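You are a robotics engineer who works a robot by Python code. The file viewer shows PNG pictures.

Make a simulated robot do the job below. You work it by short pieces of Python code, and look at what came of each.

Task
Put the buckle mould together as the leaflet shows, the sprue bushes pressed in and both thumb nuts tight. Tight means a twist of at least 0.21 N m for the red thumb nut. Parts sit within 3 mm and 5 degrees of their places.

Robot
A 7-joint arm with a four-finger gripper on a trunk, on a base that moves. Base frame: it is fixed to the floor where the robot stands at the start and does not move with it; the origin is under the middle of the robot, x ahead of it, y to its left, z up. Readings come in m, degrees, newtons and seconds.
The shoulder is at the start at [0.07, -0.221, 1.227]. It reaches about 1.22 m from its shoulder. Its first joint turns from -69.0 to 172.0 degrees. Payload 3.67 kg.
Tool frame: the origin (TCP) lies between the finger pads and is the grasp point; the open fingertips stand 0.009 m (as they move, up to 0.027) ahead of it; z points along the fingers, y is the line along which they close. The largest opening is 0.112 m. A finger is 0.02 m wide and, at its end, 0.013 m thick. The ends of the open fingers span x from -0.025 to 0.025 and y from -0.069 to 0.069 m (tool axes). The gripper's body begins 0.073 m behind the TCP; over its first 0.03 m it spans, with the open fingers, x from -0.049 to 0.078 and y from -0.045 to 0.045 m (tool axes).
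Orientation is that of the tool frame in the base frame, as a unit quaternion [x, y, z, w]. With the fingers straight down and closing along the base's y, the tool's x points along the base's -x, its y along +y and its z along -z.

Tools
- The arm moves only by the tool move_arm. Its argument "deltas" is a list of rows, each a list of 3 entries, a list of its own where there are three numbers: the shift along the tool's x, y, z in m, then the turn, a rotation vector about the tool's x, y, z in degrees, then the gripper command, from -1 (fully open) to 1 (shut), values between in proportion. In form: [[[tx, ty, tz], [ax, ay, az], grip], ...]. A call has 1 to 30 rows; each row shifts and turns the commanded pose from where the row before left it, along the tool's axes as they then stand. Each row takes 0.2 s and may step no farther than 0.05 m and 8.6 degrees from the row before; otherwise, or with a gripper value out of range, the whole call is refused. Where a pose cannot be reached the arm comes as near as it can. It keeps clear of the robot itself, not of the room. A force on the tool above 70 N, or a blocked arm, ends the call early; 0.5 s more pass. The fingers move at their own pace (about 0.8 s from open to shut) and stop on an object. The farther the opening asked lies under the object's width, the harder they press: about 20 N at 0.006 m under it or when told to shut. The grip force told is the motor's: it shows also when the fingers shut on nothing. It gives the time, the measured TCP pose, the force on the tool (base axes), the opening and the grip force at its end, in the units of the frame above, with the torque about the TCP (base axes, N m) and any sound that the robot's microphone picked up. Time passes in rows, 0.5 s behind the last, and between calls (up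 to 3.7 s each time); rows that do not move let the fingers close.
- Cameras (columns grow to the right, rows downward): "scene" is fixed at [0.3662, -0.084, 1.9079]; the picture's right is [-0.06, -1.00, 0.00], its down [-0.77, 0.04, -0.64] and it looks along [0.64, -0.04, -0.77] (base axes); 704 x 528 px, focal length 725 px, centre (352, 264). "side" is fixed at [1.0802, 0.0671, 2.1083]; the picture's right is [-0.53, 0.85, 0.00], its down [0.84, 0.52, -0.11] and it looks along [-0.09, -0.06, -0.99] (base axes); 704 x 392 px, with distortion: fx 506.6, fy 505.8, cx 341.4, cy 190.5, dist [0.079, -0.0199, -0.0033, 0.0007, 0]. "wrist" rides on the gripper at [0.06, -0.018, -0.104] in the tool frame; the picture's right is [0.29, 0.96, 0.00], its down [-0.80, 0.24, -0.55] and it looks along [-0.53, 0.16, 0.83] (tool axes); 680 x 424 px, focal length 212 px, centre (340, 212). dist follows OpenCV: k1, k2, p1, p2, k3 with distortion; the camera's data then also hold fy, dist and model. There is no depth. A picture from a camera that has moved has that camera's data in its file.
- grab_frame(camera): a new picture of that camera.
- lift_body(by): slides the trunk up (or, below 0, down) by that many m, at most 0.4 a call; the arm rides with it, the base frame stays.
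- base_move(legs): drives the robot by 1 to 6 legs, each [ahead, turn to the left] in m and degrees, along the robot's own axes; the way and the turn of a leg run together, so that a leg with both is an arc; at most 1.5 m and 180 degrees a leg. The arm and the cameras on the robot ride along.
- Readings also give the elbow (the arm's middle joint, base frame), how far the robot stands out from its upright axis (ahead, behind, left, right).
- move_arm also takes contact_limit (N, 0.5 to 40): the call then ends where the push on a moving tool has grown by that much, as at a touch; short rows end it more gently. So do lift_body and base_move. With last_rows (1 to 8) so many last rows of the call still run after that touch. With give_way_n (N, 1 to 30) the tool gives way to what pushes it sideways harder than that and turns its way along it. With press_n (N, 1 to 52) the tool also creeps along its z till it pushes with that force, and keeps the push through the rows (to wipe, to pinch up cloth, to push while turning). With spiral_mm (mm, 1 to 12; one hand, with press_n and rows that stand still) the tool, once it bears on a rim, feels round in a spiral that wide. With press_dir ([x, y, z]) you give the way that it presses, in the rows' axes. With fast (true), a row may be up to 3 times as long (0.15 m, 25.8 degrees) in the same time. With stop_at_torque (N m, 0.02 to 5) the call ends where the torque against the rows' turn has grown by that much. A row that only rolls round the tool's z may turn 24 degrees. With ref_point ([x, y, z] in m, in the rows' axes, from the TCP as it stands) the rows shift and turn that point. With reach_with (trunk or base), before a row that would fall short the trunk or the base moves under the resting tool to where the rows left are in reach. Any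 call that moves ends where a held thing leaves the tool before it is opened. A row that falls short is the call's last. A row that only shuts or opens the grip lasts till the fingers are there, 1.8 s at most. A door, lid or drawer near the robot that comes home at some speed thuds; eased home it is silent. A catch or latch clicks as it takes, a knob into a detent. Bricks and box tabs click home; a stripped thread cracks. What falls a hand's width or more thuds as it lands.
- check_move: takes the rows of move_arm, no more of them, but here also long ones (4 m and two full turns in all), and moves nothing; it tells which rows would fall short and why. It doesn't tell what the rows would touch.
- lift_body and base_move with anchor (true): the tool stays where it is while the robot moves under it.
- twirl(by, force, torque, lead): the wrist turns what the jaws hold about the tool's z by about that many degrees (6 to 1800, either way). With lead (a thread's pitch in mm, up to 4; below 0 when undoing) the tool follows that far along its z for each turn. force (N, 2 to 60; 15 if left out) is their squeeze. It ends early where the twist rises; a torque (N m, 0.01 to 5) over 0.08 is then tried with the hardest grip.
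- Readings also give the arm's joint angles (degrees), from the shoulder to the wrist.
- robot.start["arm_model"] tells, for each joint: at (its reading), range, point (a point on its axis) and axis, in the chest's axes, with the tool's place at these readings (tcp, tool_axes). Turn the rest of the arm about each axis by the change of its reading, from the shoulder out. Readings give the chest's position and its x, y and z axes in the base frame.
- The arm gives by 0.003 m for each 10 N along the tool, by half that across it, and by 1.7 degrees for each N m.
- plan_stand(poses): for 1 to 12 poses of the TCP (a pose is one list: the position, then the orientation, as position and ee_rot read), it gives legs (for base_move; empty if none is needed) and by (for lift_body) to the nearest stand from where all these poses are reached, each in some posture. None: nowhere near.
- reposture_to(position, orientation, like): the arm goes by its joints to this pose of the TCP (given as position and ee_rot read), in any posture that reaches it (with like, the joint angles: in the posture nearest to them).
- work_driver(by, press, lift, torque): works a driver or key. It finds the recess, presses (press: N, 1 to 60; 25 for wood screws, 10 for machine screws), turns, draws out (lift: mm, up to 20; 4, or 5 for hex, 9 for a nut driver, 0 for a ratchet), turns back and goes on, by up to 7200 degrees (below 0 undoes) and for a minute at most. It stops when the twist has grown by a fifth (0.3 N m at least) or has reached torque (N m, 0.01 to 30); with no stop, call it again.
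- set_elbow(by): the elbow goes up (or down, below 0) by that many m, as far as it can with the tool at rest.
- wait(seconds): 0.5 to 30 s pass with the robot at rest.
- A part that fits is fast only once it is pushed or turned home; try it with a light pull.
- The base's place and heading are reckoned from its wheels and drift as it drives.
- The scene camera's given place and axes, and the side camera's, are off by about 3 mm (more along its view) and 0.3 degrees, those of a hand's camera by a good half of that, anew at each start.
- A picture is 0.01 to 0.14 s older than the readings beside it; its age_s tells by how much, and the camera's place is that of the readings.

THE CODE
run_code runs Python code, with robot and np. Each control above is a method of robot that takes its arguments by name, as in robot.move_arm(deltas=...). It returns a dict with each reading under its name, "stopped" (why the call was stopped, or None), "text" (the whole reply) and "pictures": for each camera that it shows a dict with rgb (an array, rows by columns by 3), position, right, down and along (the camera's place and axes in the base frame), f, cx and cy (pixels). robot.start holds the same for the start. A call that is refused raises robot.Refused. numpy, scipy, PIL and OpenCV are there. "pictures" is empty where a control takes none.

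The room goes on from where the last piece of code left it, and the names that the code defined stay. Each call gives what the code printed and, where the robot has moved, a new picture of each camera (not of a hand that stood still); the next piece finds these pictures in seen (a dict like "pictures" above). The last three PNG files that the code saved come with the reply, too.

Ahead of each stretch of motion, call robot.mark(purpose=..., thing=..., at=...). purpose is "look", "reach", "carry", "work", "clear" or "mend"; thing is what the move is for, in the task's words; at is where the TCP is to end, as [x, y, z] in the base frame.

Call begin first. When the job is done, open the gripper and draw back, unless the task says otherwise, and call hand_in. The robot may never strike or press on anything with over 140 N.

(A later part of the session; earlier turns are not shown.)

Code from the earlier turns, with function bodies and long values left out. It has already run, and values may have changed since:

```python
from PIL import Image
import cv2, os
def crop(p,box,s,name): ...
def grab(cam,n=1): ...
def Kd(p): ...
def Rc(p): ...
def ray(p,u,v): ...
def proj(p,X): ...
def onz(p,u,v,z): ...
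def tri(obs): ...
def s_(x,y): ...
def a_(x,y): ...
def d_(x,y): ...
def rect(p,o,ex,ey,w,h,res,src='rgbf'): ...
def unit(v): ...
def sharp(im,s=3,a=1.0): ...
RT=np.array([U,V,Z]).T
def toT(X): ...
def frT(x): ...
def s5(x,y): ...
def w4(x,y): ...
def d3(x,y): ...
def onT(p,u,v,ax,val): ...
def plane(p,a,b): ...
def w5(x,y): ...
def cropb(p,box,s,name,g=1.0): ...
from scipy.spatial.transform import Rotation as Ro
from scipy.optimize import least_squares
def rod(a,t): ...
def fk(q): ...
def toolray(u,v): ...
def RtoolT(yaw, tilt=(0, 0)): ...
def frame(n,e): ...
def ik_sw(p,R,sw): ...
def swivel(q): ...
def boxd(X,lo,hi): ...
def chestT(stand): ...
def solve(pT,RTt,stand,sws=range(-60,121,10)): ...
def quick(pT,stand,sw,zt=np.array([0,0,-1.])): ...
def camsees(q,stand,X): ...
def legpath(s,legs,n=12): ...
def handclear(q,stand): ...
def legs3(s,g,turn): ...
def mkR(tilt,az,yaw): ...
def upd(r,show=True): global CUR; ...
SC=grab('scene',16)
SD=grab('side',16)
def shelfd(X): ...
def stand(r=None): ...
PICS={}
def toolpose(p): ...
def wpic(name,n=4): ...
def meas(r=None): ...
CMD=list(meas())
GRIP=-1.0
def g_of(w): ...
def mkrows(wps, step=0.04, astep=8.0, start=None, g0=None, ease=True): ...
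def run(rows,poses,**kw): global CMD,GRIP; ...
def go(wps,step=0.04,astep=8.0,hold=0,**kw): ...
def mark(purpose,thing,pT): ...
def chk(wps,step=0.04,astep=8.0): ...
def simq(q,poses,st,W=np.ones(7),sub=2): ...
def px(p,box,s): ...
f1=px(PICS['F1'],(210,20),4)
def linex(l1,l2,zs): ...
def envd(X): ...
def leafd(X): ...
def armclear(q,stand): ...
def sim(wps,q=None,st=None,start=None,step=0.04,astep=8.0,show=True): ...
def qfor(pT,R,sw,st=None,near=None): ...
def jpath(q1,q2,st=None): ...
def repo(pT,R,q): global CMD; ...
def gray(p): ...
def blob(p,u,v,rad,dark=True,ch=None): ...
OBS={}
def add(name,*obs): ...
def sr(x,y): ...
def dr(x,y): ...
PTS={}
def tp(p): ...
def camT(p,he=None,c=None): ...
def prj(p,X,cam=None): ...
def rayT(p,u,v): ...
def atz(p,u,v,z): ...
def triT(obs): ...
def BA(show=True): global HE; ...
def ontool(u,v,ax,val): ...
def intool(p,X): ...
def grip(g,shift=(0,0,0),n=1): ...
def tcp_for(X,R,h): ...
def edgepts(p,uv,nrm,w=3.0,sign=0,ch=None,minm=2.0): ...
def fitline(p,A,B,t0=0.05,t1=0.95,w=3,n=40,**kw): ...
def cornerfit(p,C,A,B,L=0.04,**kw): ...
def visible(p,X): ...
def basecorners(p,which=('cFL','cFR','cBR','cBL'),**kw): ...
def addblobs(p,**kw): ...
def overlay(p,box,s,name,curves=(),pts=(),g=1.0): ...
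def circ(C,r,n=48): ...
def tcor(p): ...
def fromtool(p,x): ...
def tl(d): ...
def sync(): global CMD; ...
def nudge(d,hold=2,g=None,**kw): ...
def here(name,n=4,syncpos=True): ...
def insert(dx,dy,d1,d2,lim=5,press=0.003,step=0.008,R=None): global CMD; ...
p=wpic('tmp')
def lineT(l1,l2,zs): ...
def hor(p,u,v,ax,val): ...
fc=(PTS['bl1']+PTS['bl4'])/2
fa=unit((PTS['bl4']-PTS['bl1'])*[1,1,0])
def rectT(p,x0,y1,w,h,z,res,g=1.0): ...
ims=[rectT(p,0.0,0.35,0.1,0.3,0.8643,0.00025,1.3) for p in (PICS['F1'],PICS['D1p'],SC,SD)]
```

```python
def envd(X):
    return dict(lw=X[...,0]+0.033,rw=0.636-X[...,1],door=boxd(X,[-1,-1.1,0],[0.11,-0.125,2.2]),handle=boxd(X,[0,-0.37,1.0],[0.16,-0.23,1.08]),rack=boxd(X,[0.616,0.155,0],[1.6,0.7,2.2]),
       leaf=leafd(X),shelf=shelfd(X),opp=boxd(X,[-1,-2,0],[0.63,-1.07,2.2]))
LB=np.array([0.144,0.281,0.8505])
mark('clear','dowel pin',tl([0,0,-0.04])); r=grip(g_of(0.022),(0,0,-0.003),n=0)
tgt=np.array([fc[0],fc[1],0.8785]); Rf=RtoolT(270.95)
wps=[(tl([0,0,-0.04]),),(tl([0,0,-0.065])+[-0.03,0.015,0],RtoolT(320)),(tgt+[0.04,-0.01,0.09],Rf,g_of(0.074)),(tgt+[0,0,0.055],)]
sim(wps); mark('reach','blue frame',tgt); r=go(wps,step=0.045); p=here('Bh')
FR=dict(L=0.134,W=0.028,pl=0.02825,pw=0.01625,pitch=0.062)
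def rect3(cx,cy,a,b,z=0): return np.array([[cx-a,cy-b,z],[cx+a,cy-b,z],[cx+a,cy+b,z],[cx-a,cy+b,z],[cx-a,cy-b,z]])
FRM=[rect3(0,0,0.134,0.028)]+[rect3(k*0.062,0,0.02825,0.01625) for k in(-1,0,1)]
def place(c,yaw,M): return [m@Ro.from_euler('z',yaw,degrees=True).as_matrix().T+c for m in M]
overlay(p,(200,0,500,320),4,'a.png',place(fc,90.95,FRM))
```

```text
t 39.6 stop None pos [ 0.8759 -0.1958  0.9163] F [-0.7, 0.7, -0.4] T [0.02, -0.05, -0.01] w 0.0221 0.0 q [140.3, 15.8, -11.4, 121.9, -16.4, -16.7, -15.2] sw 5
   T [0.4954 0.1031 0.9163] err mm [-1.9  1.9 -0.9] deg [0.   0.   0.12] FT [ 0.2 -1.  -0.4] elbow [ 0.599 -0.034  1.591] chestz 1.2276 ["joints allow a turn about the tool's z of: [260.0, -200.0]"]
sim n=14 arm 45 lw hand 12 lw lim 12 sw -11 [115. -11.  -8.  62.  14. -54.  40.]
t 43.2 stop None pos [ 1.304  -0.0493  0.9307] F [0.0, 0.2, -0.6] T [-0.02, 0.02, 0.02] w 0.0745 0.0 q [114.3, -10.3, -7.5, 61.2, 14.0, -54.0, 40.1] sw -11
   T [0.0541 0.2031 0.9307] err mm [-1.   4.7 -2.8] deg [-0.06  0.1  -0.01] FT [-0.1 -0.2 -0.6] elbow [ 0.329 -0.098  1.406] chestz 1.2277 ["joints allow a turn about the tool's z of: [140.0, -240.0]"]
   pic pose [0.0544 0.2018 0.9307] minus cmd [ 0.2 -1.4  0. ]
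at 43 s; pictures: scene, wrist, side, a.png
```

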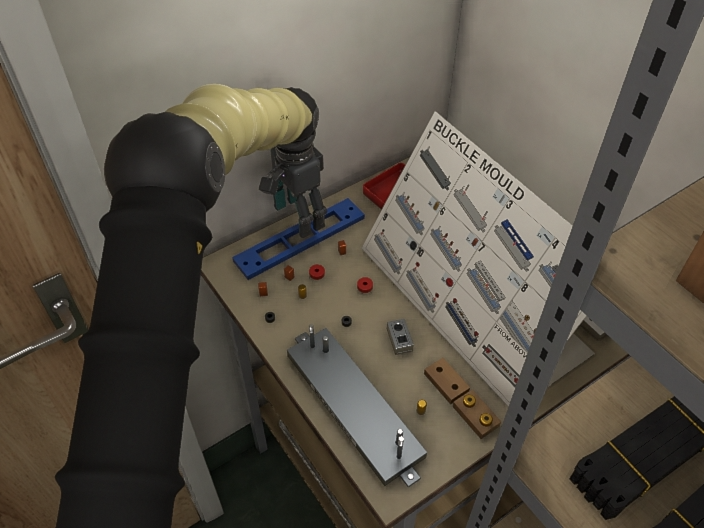

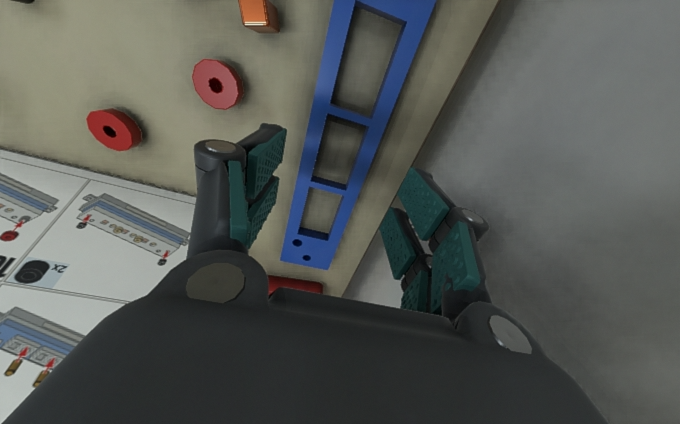

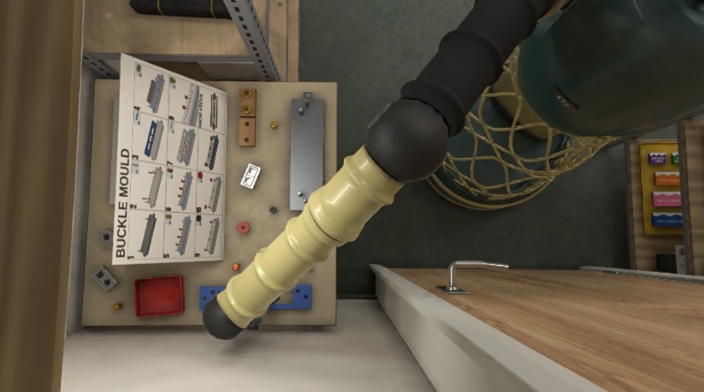

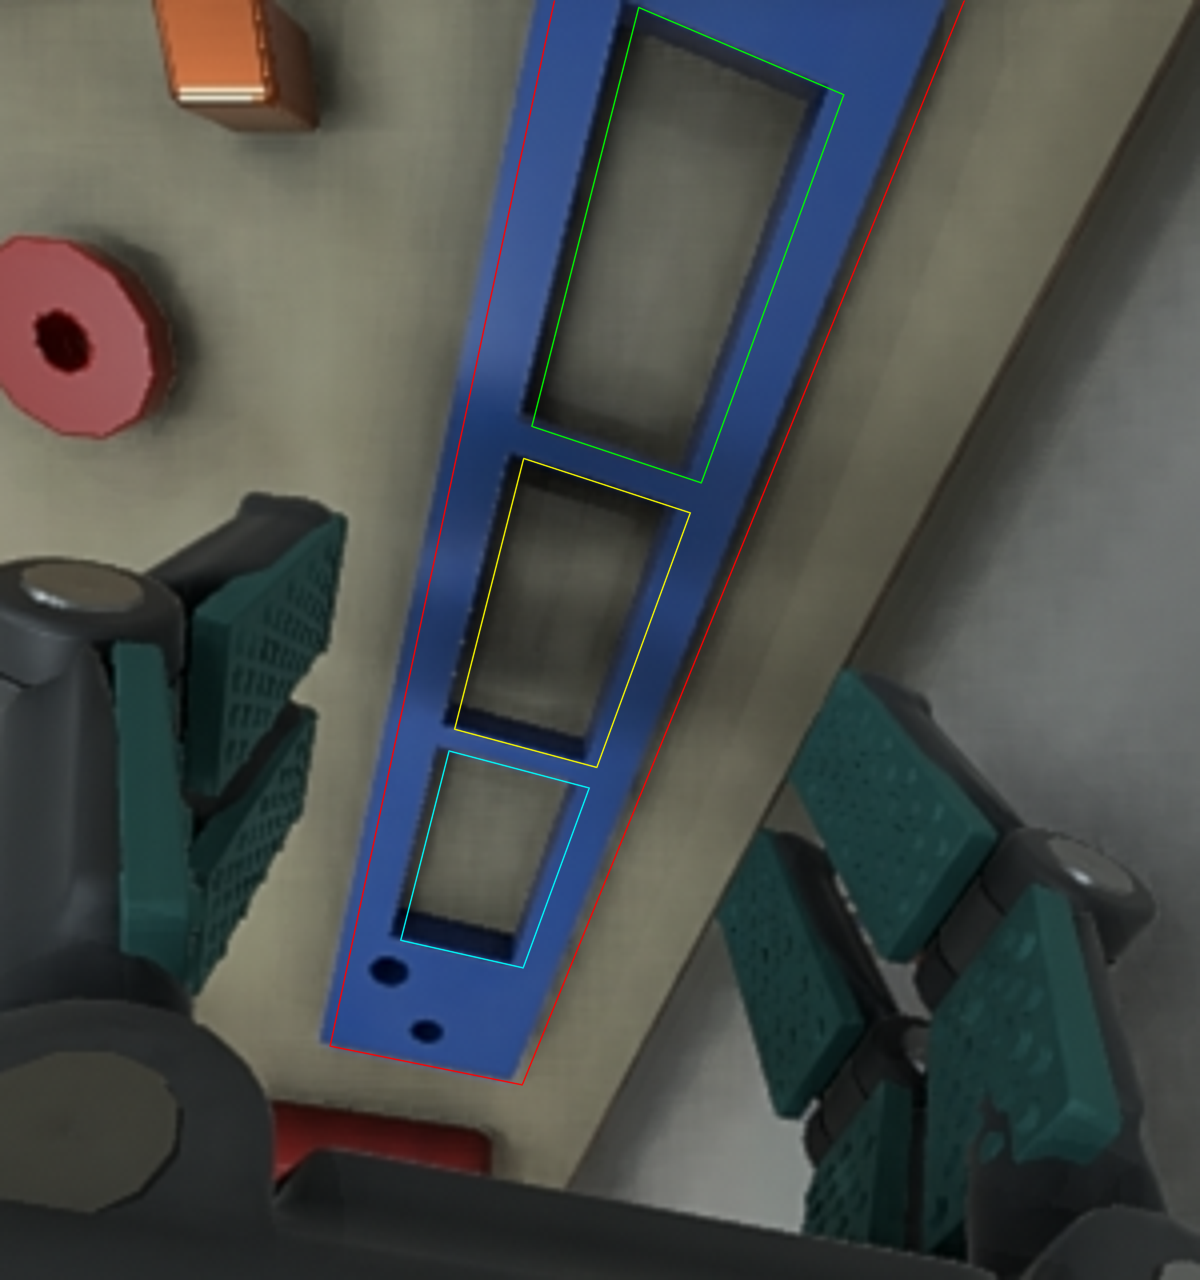

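```python
def samp(M,ds=0.002,trim=0.0015):
    P=[];T=[]
    for m in M:
        for a,b in zip(m[:-1],m[1:]):
            L=np.linalg.norm(b-a)
            if L<2.5*trim: P.append((a+b)/2);T.append((b-a)/L); continue
            for s in np.arange(trim,L-trim+1e-9,ds): P.append(a+(b-a)*s/L);T.append((b-a)/L)
    return np.array(P),np.array(T)
def handmask(p):
    im=p['rgbf']; m=np.zeros(im.shape[:2],np.uint8)
    cv2.fillPoly(m,[np.array([(0,415),(60,342),(145,293),(185,255),(235,247),(268,270),(272,286),(455,313),(480,298),(530,325),(612,424),(0,424)])],1)
    return m
def poseM(x): return Ro.from_rotvec([x[4],x[5],0]).as_matrix()@Ro.from_euler('z',x[3]).as_matrix(),x[:3]
def fitmodel(p,M,c,yaw,free=(0,1,3),ws=(5,3,2),ch=None,excl=(),tilt=(0,0),show=True,minm=2.0,ds=0.002,sign=0):
    P,T=samp(M,ds); x=np.r_[c,np.radians(yaw),np.radians(tilt)]; free=list(free); hm=handmask(p) if 'rd' in p else np.zeros(p['rgb'].shape[:2],np.uint8); cam=camT(p)
    for e in excl: cv2.fillPoly(hm,[np.array(e,np.int32)],1)
    for w in ws:
        R,t=poseM(x); X=P@R.T+t; uv=prj(p,X,cam); tt=prj(p,X+1e-4*T@R.T,cam)-uv; tt/=np.linalg.norm(tt,axis=1)[:,None]; nr=np.c_[-tt[:,1],tt[:,0]]
        ok=(uv[:,0]>2)&(uv[:,0]<hm.shape[1]-3)&(uv[:,1]>2)&(uv[:,1]<hm.shape[0]-3)&((X-cam[0])@cam[1][2]>0.02); k=np.where(ok)[0]; k=k[hm[uv[k,1].astype(int),uv[k,0].astype(int)]==0]
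        e,i=edgepts(p,uv[k],nr[k],w,sign=sign,ch=ch,minm=minm); k=k[i]
        def f(y):
            z=x.copy(); z[free]=y; R,t=poseM(z); return ((prj(p,P[k]@R.T+t,cam)-e)*nr[k]).sum(1)
        s=least_squares(f,x[free],loss='cauchy',f_scale=max(0.3,w/6),x_scale=1e-3); x[free]=s.x
    res=f(s.x); inl=np.abs(res)<0.6
    if show:
        J=s.jac; sd=np.sqrt(np.diag(np.linalg.pinv(J.T@J)))*0.4
        print('fit',x[:3].round(4),'yaw %.2f'%np.degrees(x[3]),'tilt',np.degrees(x[4:]).round(2),'inl %d/%d rms %.2f'%(inl.sum(),len(res),res[inl].std()),'sd',(sd*1e3).round(2))
    return x
def placed(x,M): R,t=poseM(x); return [m@R.T+t for m in M]
def yawof(R): return np.degrees(np.arctan2(R[1,0],R[0,0]))%360
def rel(p,x):
    R,t=poseM(x); tt,Rt=tcor(p); Rr=Rt.T@R; h=(t-tt)@Rt
    print('   in tool',h.round(4),'x-axis',Rr[:,0].round(4),'z-axis',Rr[:,2].round(4),'tool yaw %.2f'%yawof(Rt),'tool z',Rt[:,2].round(4)); return h,Rr
p=PICS['Bh']
x=fitmodel(p,FRM,fc+[0.003,0,0],90.95,ch=[-1,-.3,1.3]); x=fitmodel(p,FRM,x[:3],np.degrees(x[3]),free=(0,1,2,3),ws=(2,2),ch=[-1,-.3,1.3]); rel(p,x)
overlay(p,(200,0,500,320),4,'a.png',placed(x,FRM)); xB=x
for n,rad in dict(nut1=11,nut2=10).items():
    u,v=prj(p,PTS[n])[0]; b=blob(p,u-3,v,rad,ch=[1,0,0]); print(n,atz(*b,PTS[n][2])-PTS[n])
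```

```text
fit [0.0578 0.1984 0.8642] yaw 90.81 tilt [0. 0.] inl 492/504 rms 0.17 sd [0.02 0.05 0.32]
fit [0.0578 0.1984 0.8639] yaw 90.80 tilt [0. 0.] inl 495/504 rms 0.18 sd [0.02 0.04 0.08 0.33]
   in tool [ 0.0033 -0.0035  0.0668] x-axis [-1.     -0.0043 -0.0023] z-axis [ 0.0023  0.0023 -1.    ] tool yaw 271.05 tool z [-0.0023 -0.0024 -1.    ]
nut1 [0.0021 0.0001 0.    ]
nut2 [ 0.002  -0.0001  0.    ]
at 43 s; pictures: a.png
```

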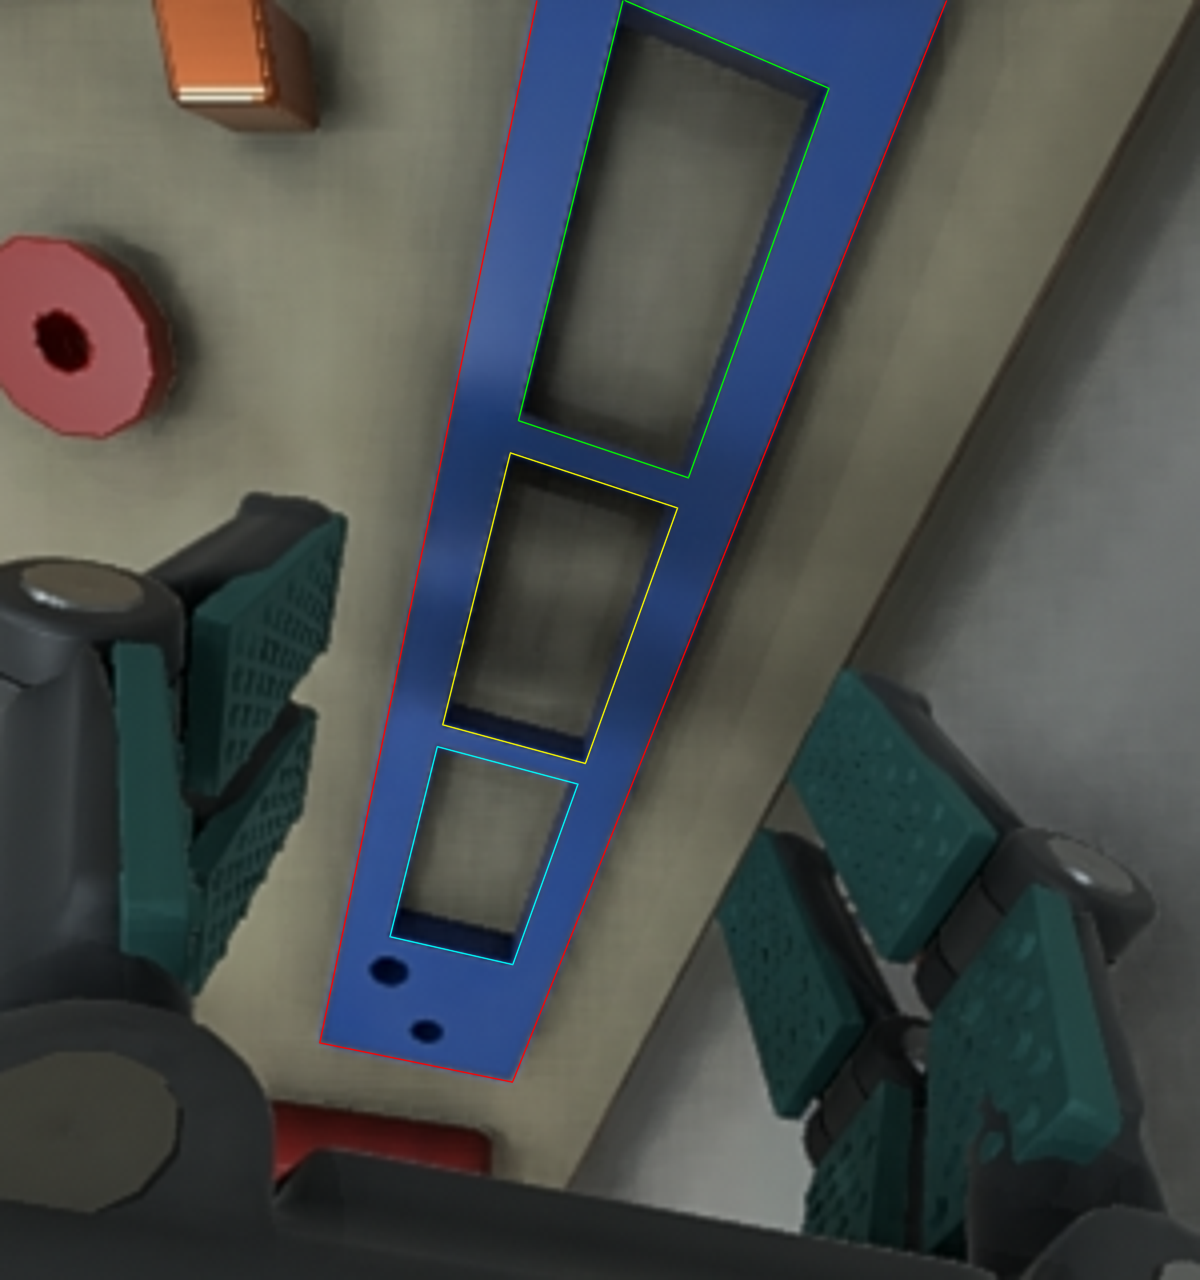

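```python
def run(rows,poses,**kw):
    global CMD,GRIP
    r=robot.move_arm(deltas=rows,**kw); upd(r); GRIP=rows[-1][2]
    m=meas(); e=m[0]-poses[-1][0]; er=Ro.from_matrix(m[1]@poses[-1][1].T).as_rotvec(degrees=True)
    extra=[l for l in r['text'].split('\n') if l.split(':')[0] not in ('time_s','position','ee_rot','force','ft_torque','gripper_width','finger_force','joint angles','elbow','trunk travel left (down, up)','robot x, y, heading','stands out','chest position','chest axes') and not l.startswith('joints allow') and not l.startswith('stopped in')]
    print('   T',m[0].round(4),'err mm',(e*1000).round(1),'deg',er.round(2),'FT',(np.array(r['force'])@RT).round(1),'TT',(np.array(r['ft_torque'])@RT).round(2),'chestz',r['chest position'][2],extra)
    if r['stopped'] is None and not kw.get('press_n') and not kw.get('give_way_n') and np.linalg.norm(e)<0.012: CMD=list(poses[-1])
    else: CMD=[m[0],poses[-1][1] if np.linalg.norm(er)<1.5 else m[1]]
    return r
CMD[1]=Rf; Rf=RtoolT(270.80)
tgt=np.array([xB[0],xB[1],xB[2]+0.0135]); mark('reach','blue frame',tgt)
r=go([(tgt+[0,0,0.025],Rf),(tgt,)],step=0.025); p=here('Bg')
x=fitmodel(p,FRM,xB[:3],90.8,free=(0,1,2,3),ch=[-1,-.3,1.3]); h,Rr=rel(p,x); overlay(p,(200,0,500,320),3,'a.png',placed(x,FRM))
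```

```text
t 44.5 stop None pos [ 1.2987 -0.0488  0.8795] F [-0.4, 1.1, 0.0] T [0.02, 0.03, 0.0] w 0.0745 0.1 q [111.1, -10.3, -7.4, 61.2, 14.0, -50.7, 40.0] sw -11
   T [0.0584 0.1999 0.8795] err mm [0.6 1.5 2.1] deg [-0.06  0.1   0.14] FT [-0.2 -1.1  0. ] TT [-0.03 -0.02  0.  ] chestz 1.2277 []
   pic pose [0.0583 0.1975 0.8809] minus cmd [ 0.6 -1.   3.5]
fit [0.0572 0.1983 0.8659] yaw 90.92 tilt [0. 0.] inl 431/433 rms 0.13 sd [0.02 0.03 0.05 0.28]
   in tool [-0.0009  0.0011  0.015 ] x-axis [-1.     -0.004  -0.0017] z-axis [ 0.0017  0.0017 -1.    ] tool yaw 271.15 tool z [-0.0016 -0.0017 -1.    ]
at 45 s; pictures: scene, wrist, side, a.png
```

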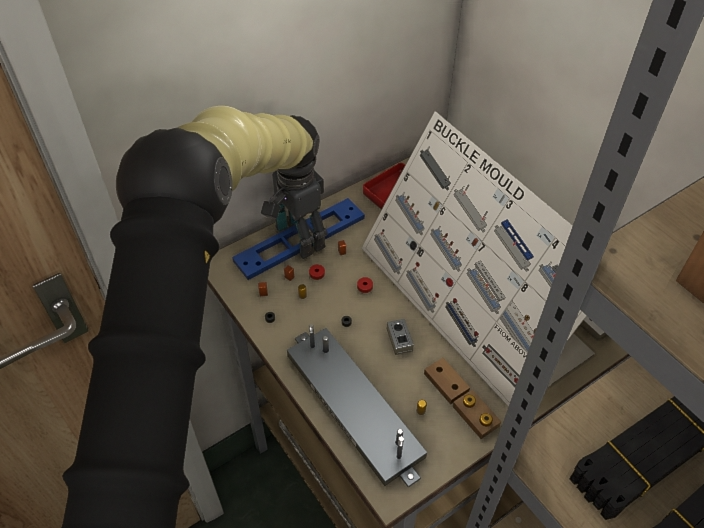

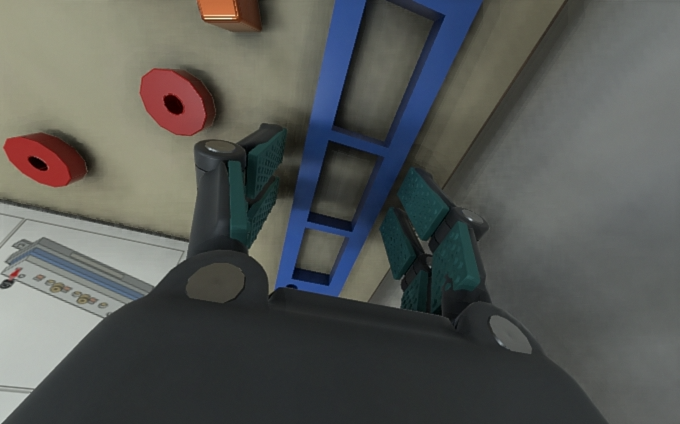

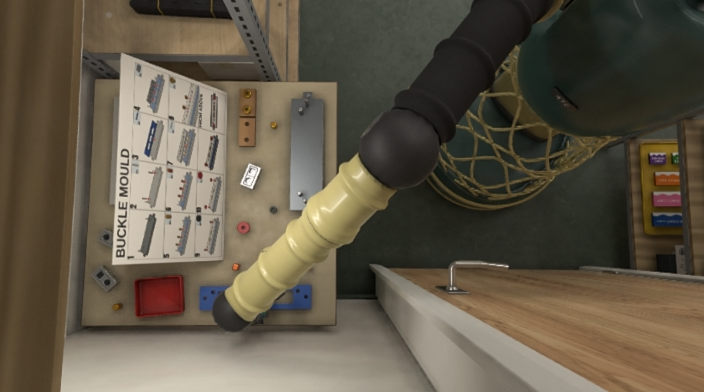

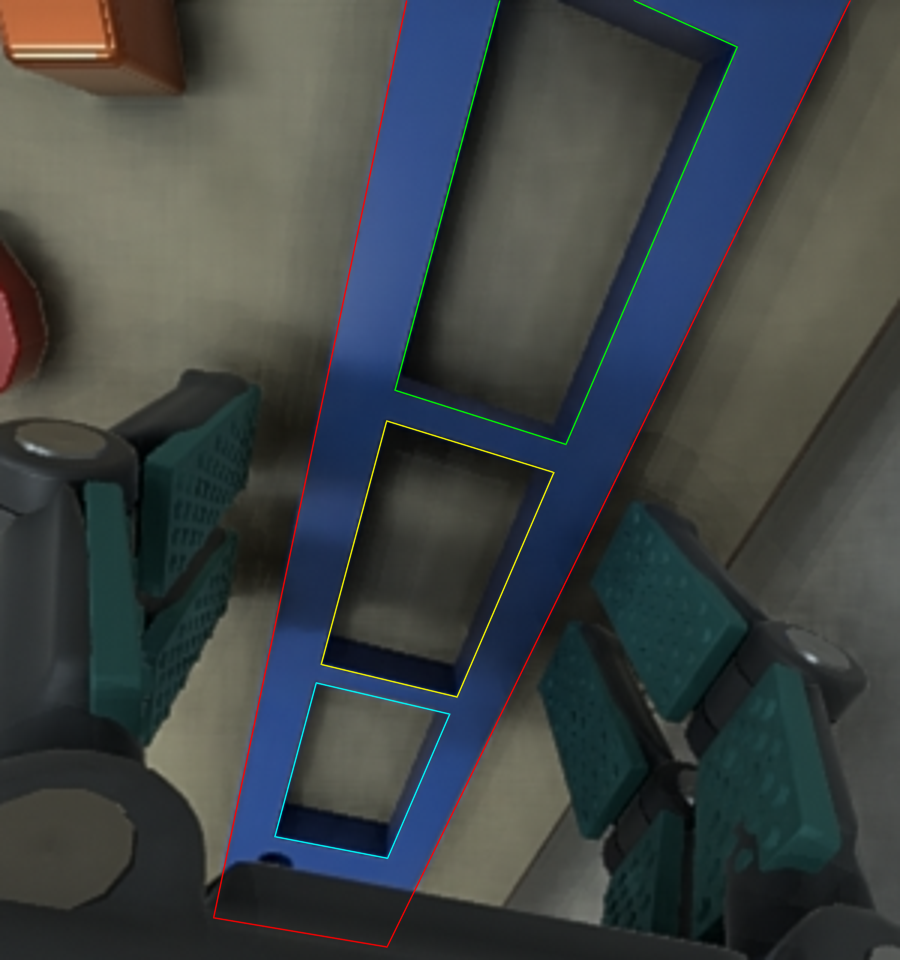

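```python
print('tip',ontool(200+636/3-.5,503/3-.5,1,0.0745/2+0.0008),ontool(200+260/3-.5,392/3-.5,1,-0.0745/2-0.0008))
r=grip(1,(-0.0005,0.0011,0.002),n=0)
bc=(PTS['holeL']+PTS['holeR'])/2+[0,-0.014,0]; bc[2]=0.871; byaw=np.degrees(np.arctan2(*(PTS['holeR']-PTS['holeL'])[[1,0]])); print(bc,byaw)
Rp=RtoolT(360+byaw); hv=np.array([bc[0],bc[1],0.931+0.012+0.027])
wps=[(tl([0,0,-0.04]),),(tl([0,0,-0.09])+[0.03,-0.02,0],RtoolT(275)),(np.array([0.25,0.11,0.995]),RtoolT(335)),(hv+[-0.02,0.004,0.02],Rp),(hv,)]
sim(wps)
rows,poses=mkrows(wps,step=0.035,astep=7)
FC=np.array([[x,y,z] for x in(-.134,0,.134) for y in(-.028,.028) for z in(.013,.027)])
for P_,R_ in poses:
    X=FC@R_.T+P_; d=envd(X); print(P_.round(3),round(yawof(R_)),{k:int(v.min()*1000) for k,v in d.items() if v.min()<0.06})
```

```text
tip [0.0244 0.0381 0.0215] [ 0.0248 -0.0381  0.0184]
t 45.4 stop None pos [ 1.2991 -0.0473  0.8763] F [-1.3, -0.4, 0.8] T [-0.24, -0.02, -0.15] w 0.0561 20.3 q [110.7, -10.3, -7.5, 60.7, 13.9, -50.9, 40.2] sw -11
   T [0.0572 0.1989 0.8763] err mm [ 0.   0.9 -2.6] deg [-0.06  0.1   0.14] FT [ 1.3 -0.3  0.8] TT [ 0.21 -0.11 -0.15] chestz 1.2277 []
[0.408  0.0787 0.871 ] -0.1598309219098327
sim n=16 arm 47 lw hand 14 lw lim 13 sw 10 [144.  14.  -2. 120. -25. -25. -34.]
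[0.057 0.198 0.896] 271 {}
[0.062 0.195 0.927] 272 {'leaf': 58}
[0.079 0.184 0.955] 274 {'leaf': 46}
[0.096 0.174 0.97 ] 278 {'leaf': 44}
[0.114 0.167 0.973] 285 {'leaf': 46}
[0.132 0.159 0.976] 292 {'leaf': 51}
[0.151 0.152 0.979] 298 {'leaf': 58}
[0.169 0.144 0.982] 305 {}
[0.187 0.136 0.985] 312 {}
[0.205 0.129 0.988] 318 {}
[0.223 0.121 0.991] 325 {}
[0.242 0.113 0.994] 332 {}
[0.268 0.106 0.994] 338 {}
[0.301 0.1   0.993] 344 {}
[0.334 0.093 0.992] 350 {}
[0.367 0.087 0.991] 356 {}
[0.396 0.081 0.982] 360 {}
[0.408 0.079 0.97 ] 360 {}
at 45 s; pictures: scene, wrist, side
```

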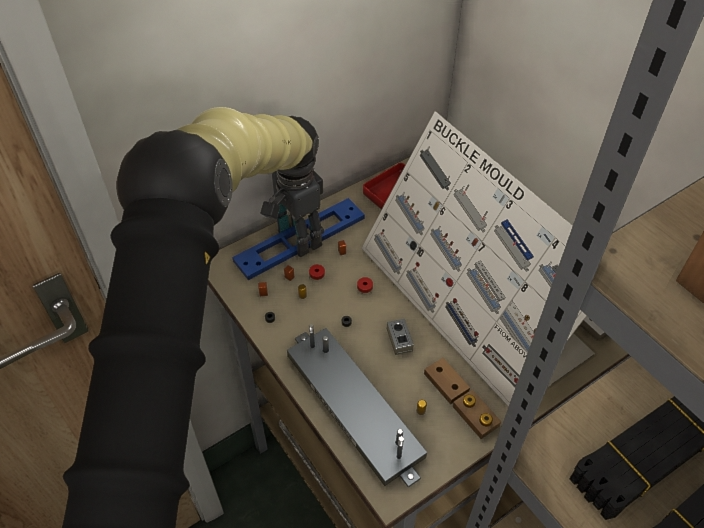

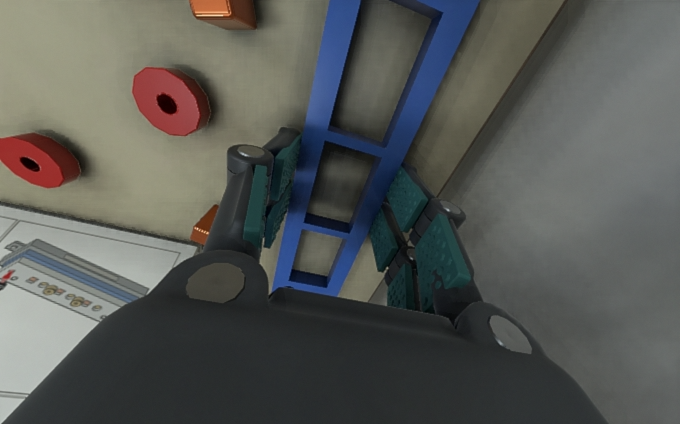

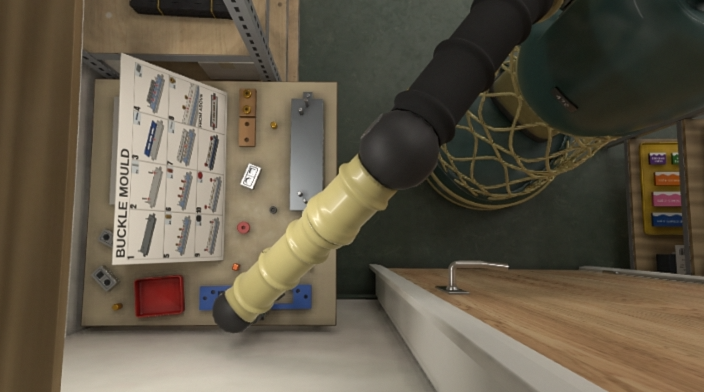

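```python
mark('carry','blue frame',hv); r=run(rows,poses); p=here('Bp',syncpos=False)
t,Rt=tcor(p)
x=fitmodel(p,FRM,t+Rt@[0,0,0.013],yawof(Rt),free=(0,1,2,3,4,5),ch=[-1,-.3,1.3]); h,Rr=rel(p,x); xF=x
BASE=[rect3(0,0,0.14,0.04)]
overlay(p,(100,0,600,330),3,'a.png',placed(x,FRM)+place(bc,byaw,BASE))
```

```text
t 49.6 stop None pos [ 0.9378 -0.1313  0.9675] F [0.1, 0.3, -3.0] T [0.0, 0.01, 0.0] w 0.0561 19.3 q [143.4, 14.2, -1.7, 119.6, -25.2, -24.9, -33.8] sw 10
   T [0.4088 0.0807 0.9675] err mm [ 0.9  1.9 -2.5] deg [-0.11  0.03  0.07] FT [-0.2 -0.2 -3. ] TT [-0.01 -0.01  0.  ] chestz 1.2268 []
   pic pose [0.4096 0.0799 0.9661] minus cmd [ 1.7  1.1 -3.9]
fit [0.4087 0.0808 0.9533] yaw -0.09 tilt [0.36 0.09] inl 416/425 rms 0.20 sd [0.05 0.03 0.07 0.37 4.66 1.02]
   in tool [-0.001  -0.0009  0.0127] x-axis [1.     0.0041 0.0041] z-axis [ 0.004   0.0066 -1.    ] tool yaw 0.15 tool z [ 0.0025 -0.0003 -1.    ]
at 50 s; pictures: scene, wrist, side, a.png
```

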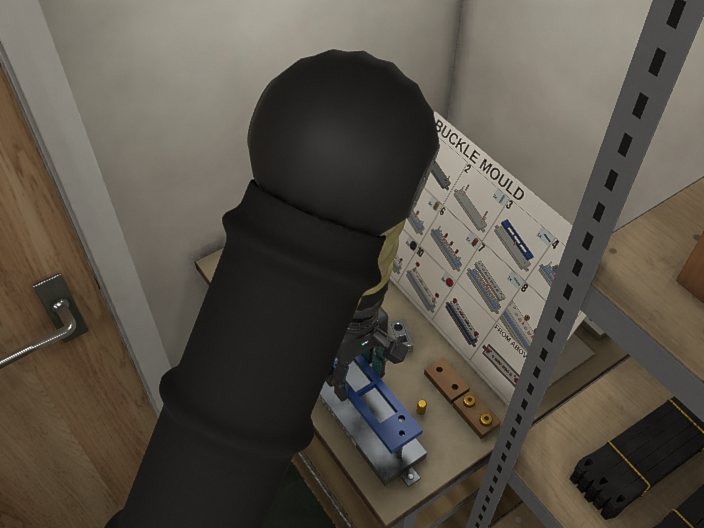

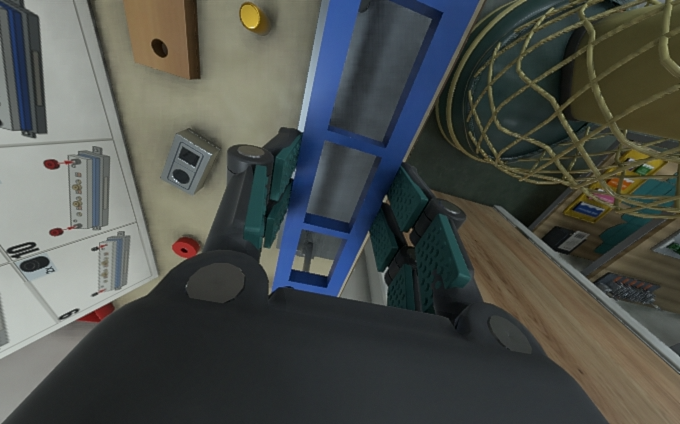

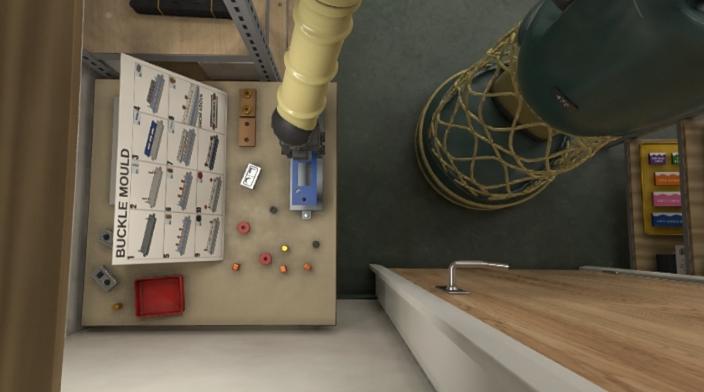

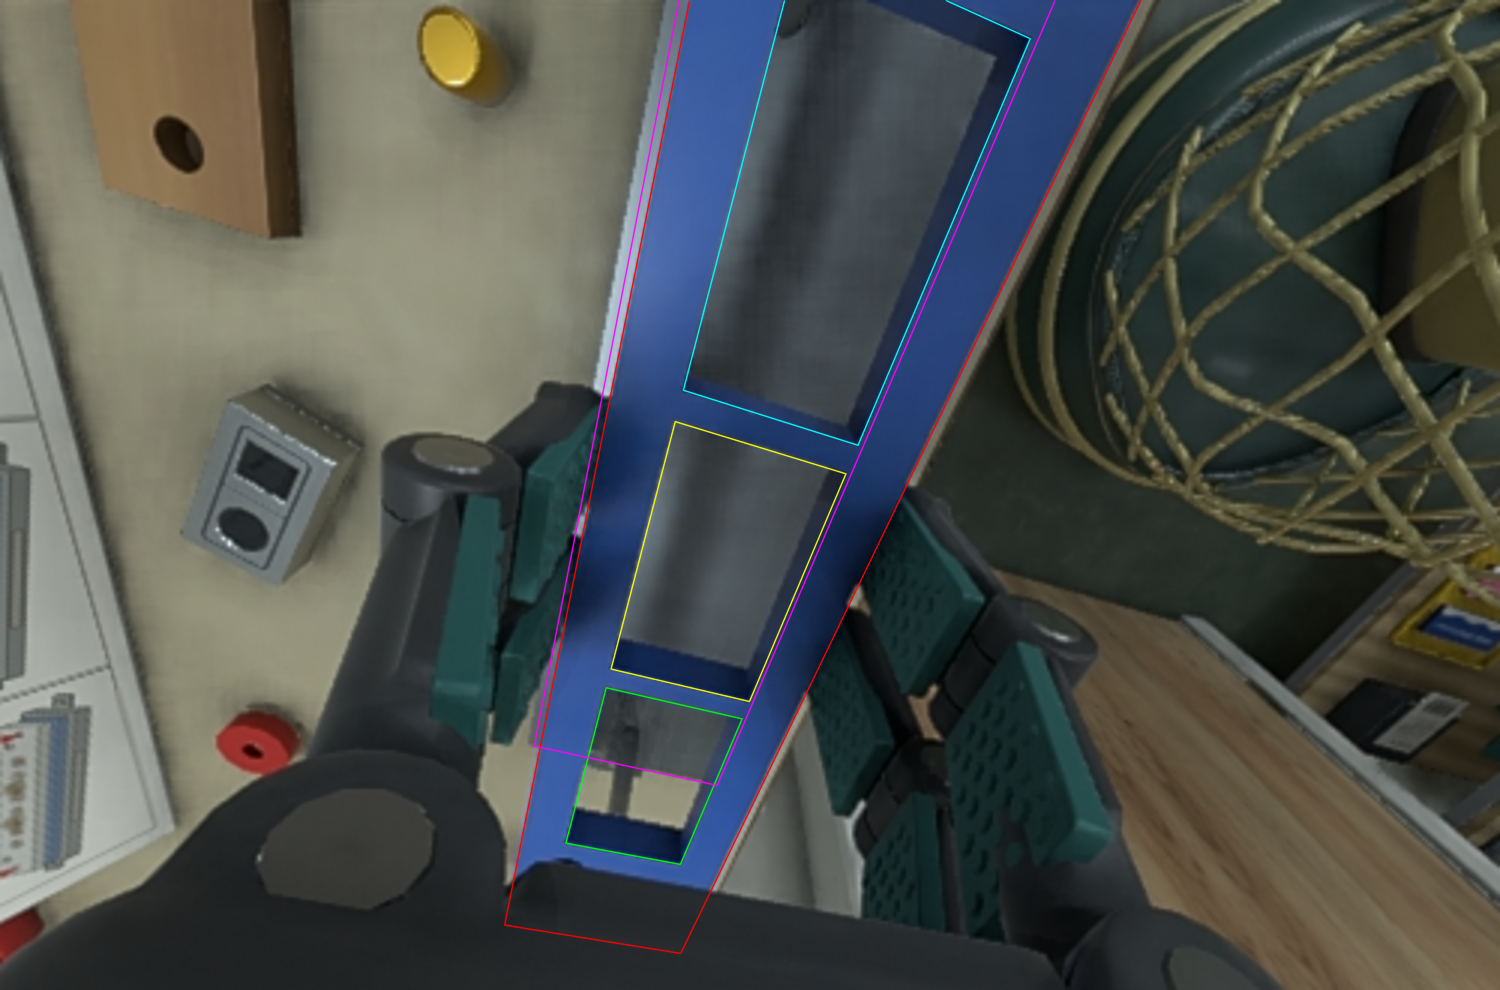

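```python
for q_ in PICS.values(): q_['sp']=[0.0012]*3; q_['sr']=[0.12]*3
p=PICS['Bp']; g=px(p,(100,0),3)
add('i1r',blob(*g(241,530),12)); add('i1s',g(268,468)); add('nut2',blob(*g(253,751),5,ch=[1,0,0])); add('hold',g(271,237)); add('hold2',g(107,186)); add('i1c',g(181,533)); add('i1b',g(281,583))
add('hole1',blob(*g(179,144),13),blob(*px(PICS['D2g'],(240,60),5)(800,524),11))
add('core1',g(449,46)); add('core1',(PICS['D2g'],393.0,29.5))
p=PICS['Bh']; add('nut1',blob(p,215.5,85,11,ch=[1,0,0])); add('nut2',blob(p,109,131,9,ch=[1,0,0])); addblobs(p,bl3=8,bl4=7); print()
cropb(PICS['Bp'],(0,0,260,330),4,'a.png'); cropb(PICS['D1h'],(200,130,580,340),4,'b.png'); cropb(PICS['Bp'],(270,200,370,300),10,'c.png',1.5)
```

```text
bl3 [296.81 242.33] [-2.56 -0.79]; bl4 [306.21 257.42] [-2.49 -0.88];
at 50 s; pictures: a.png, b.png, c.png
```

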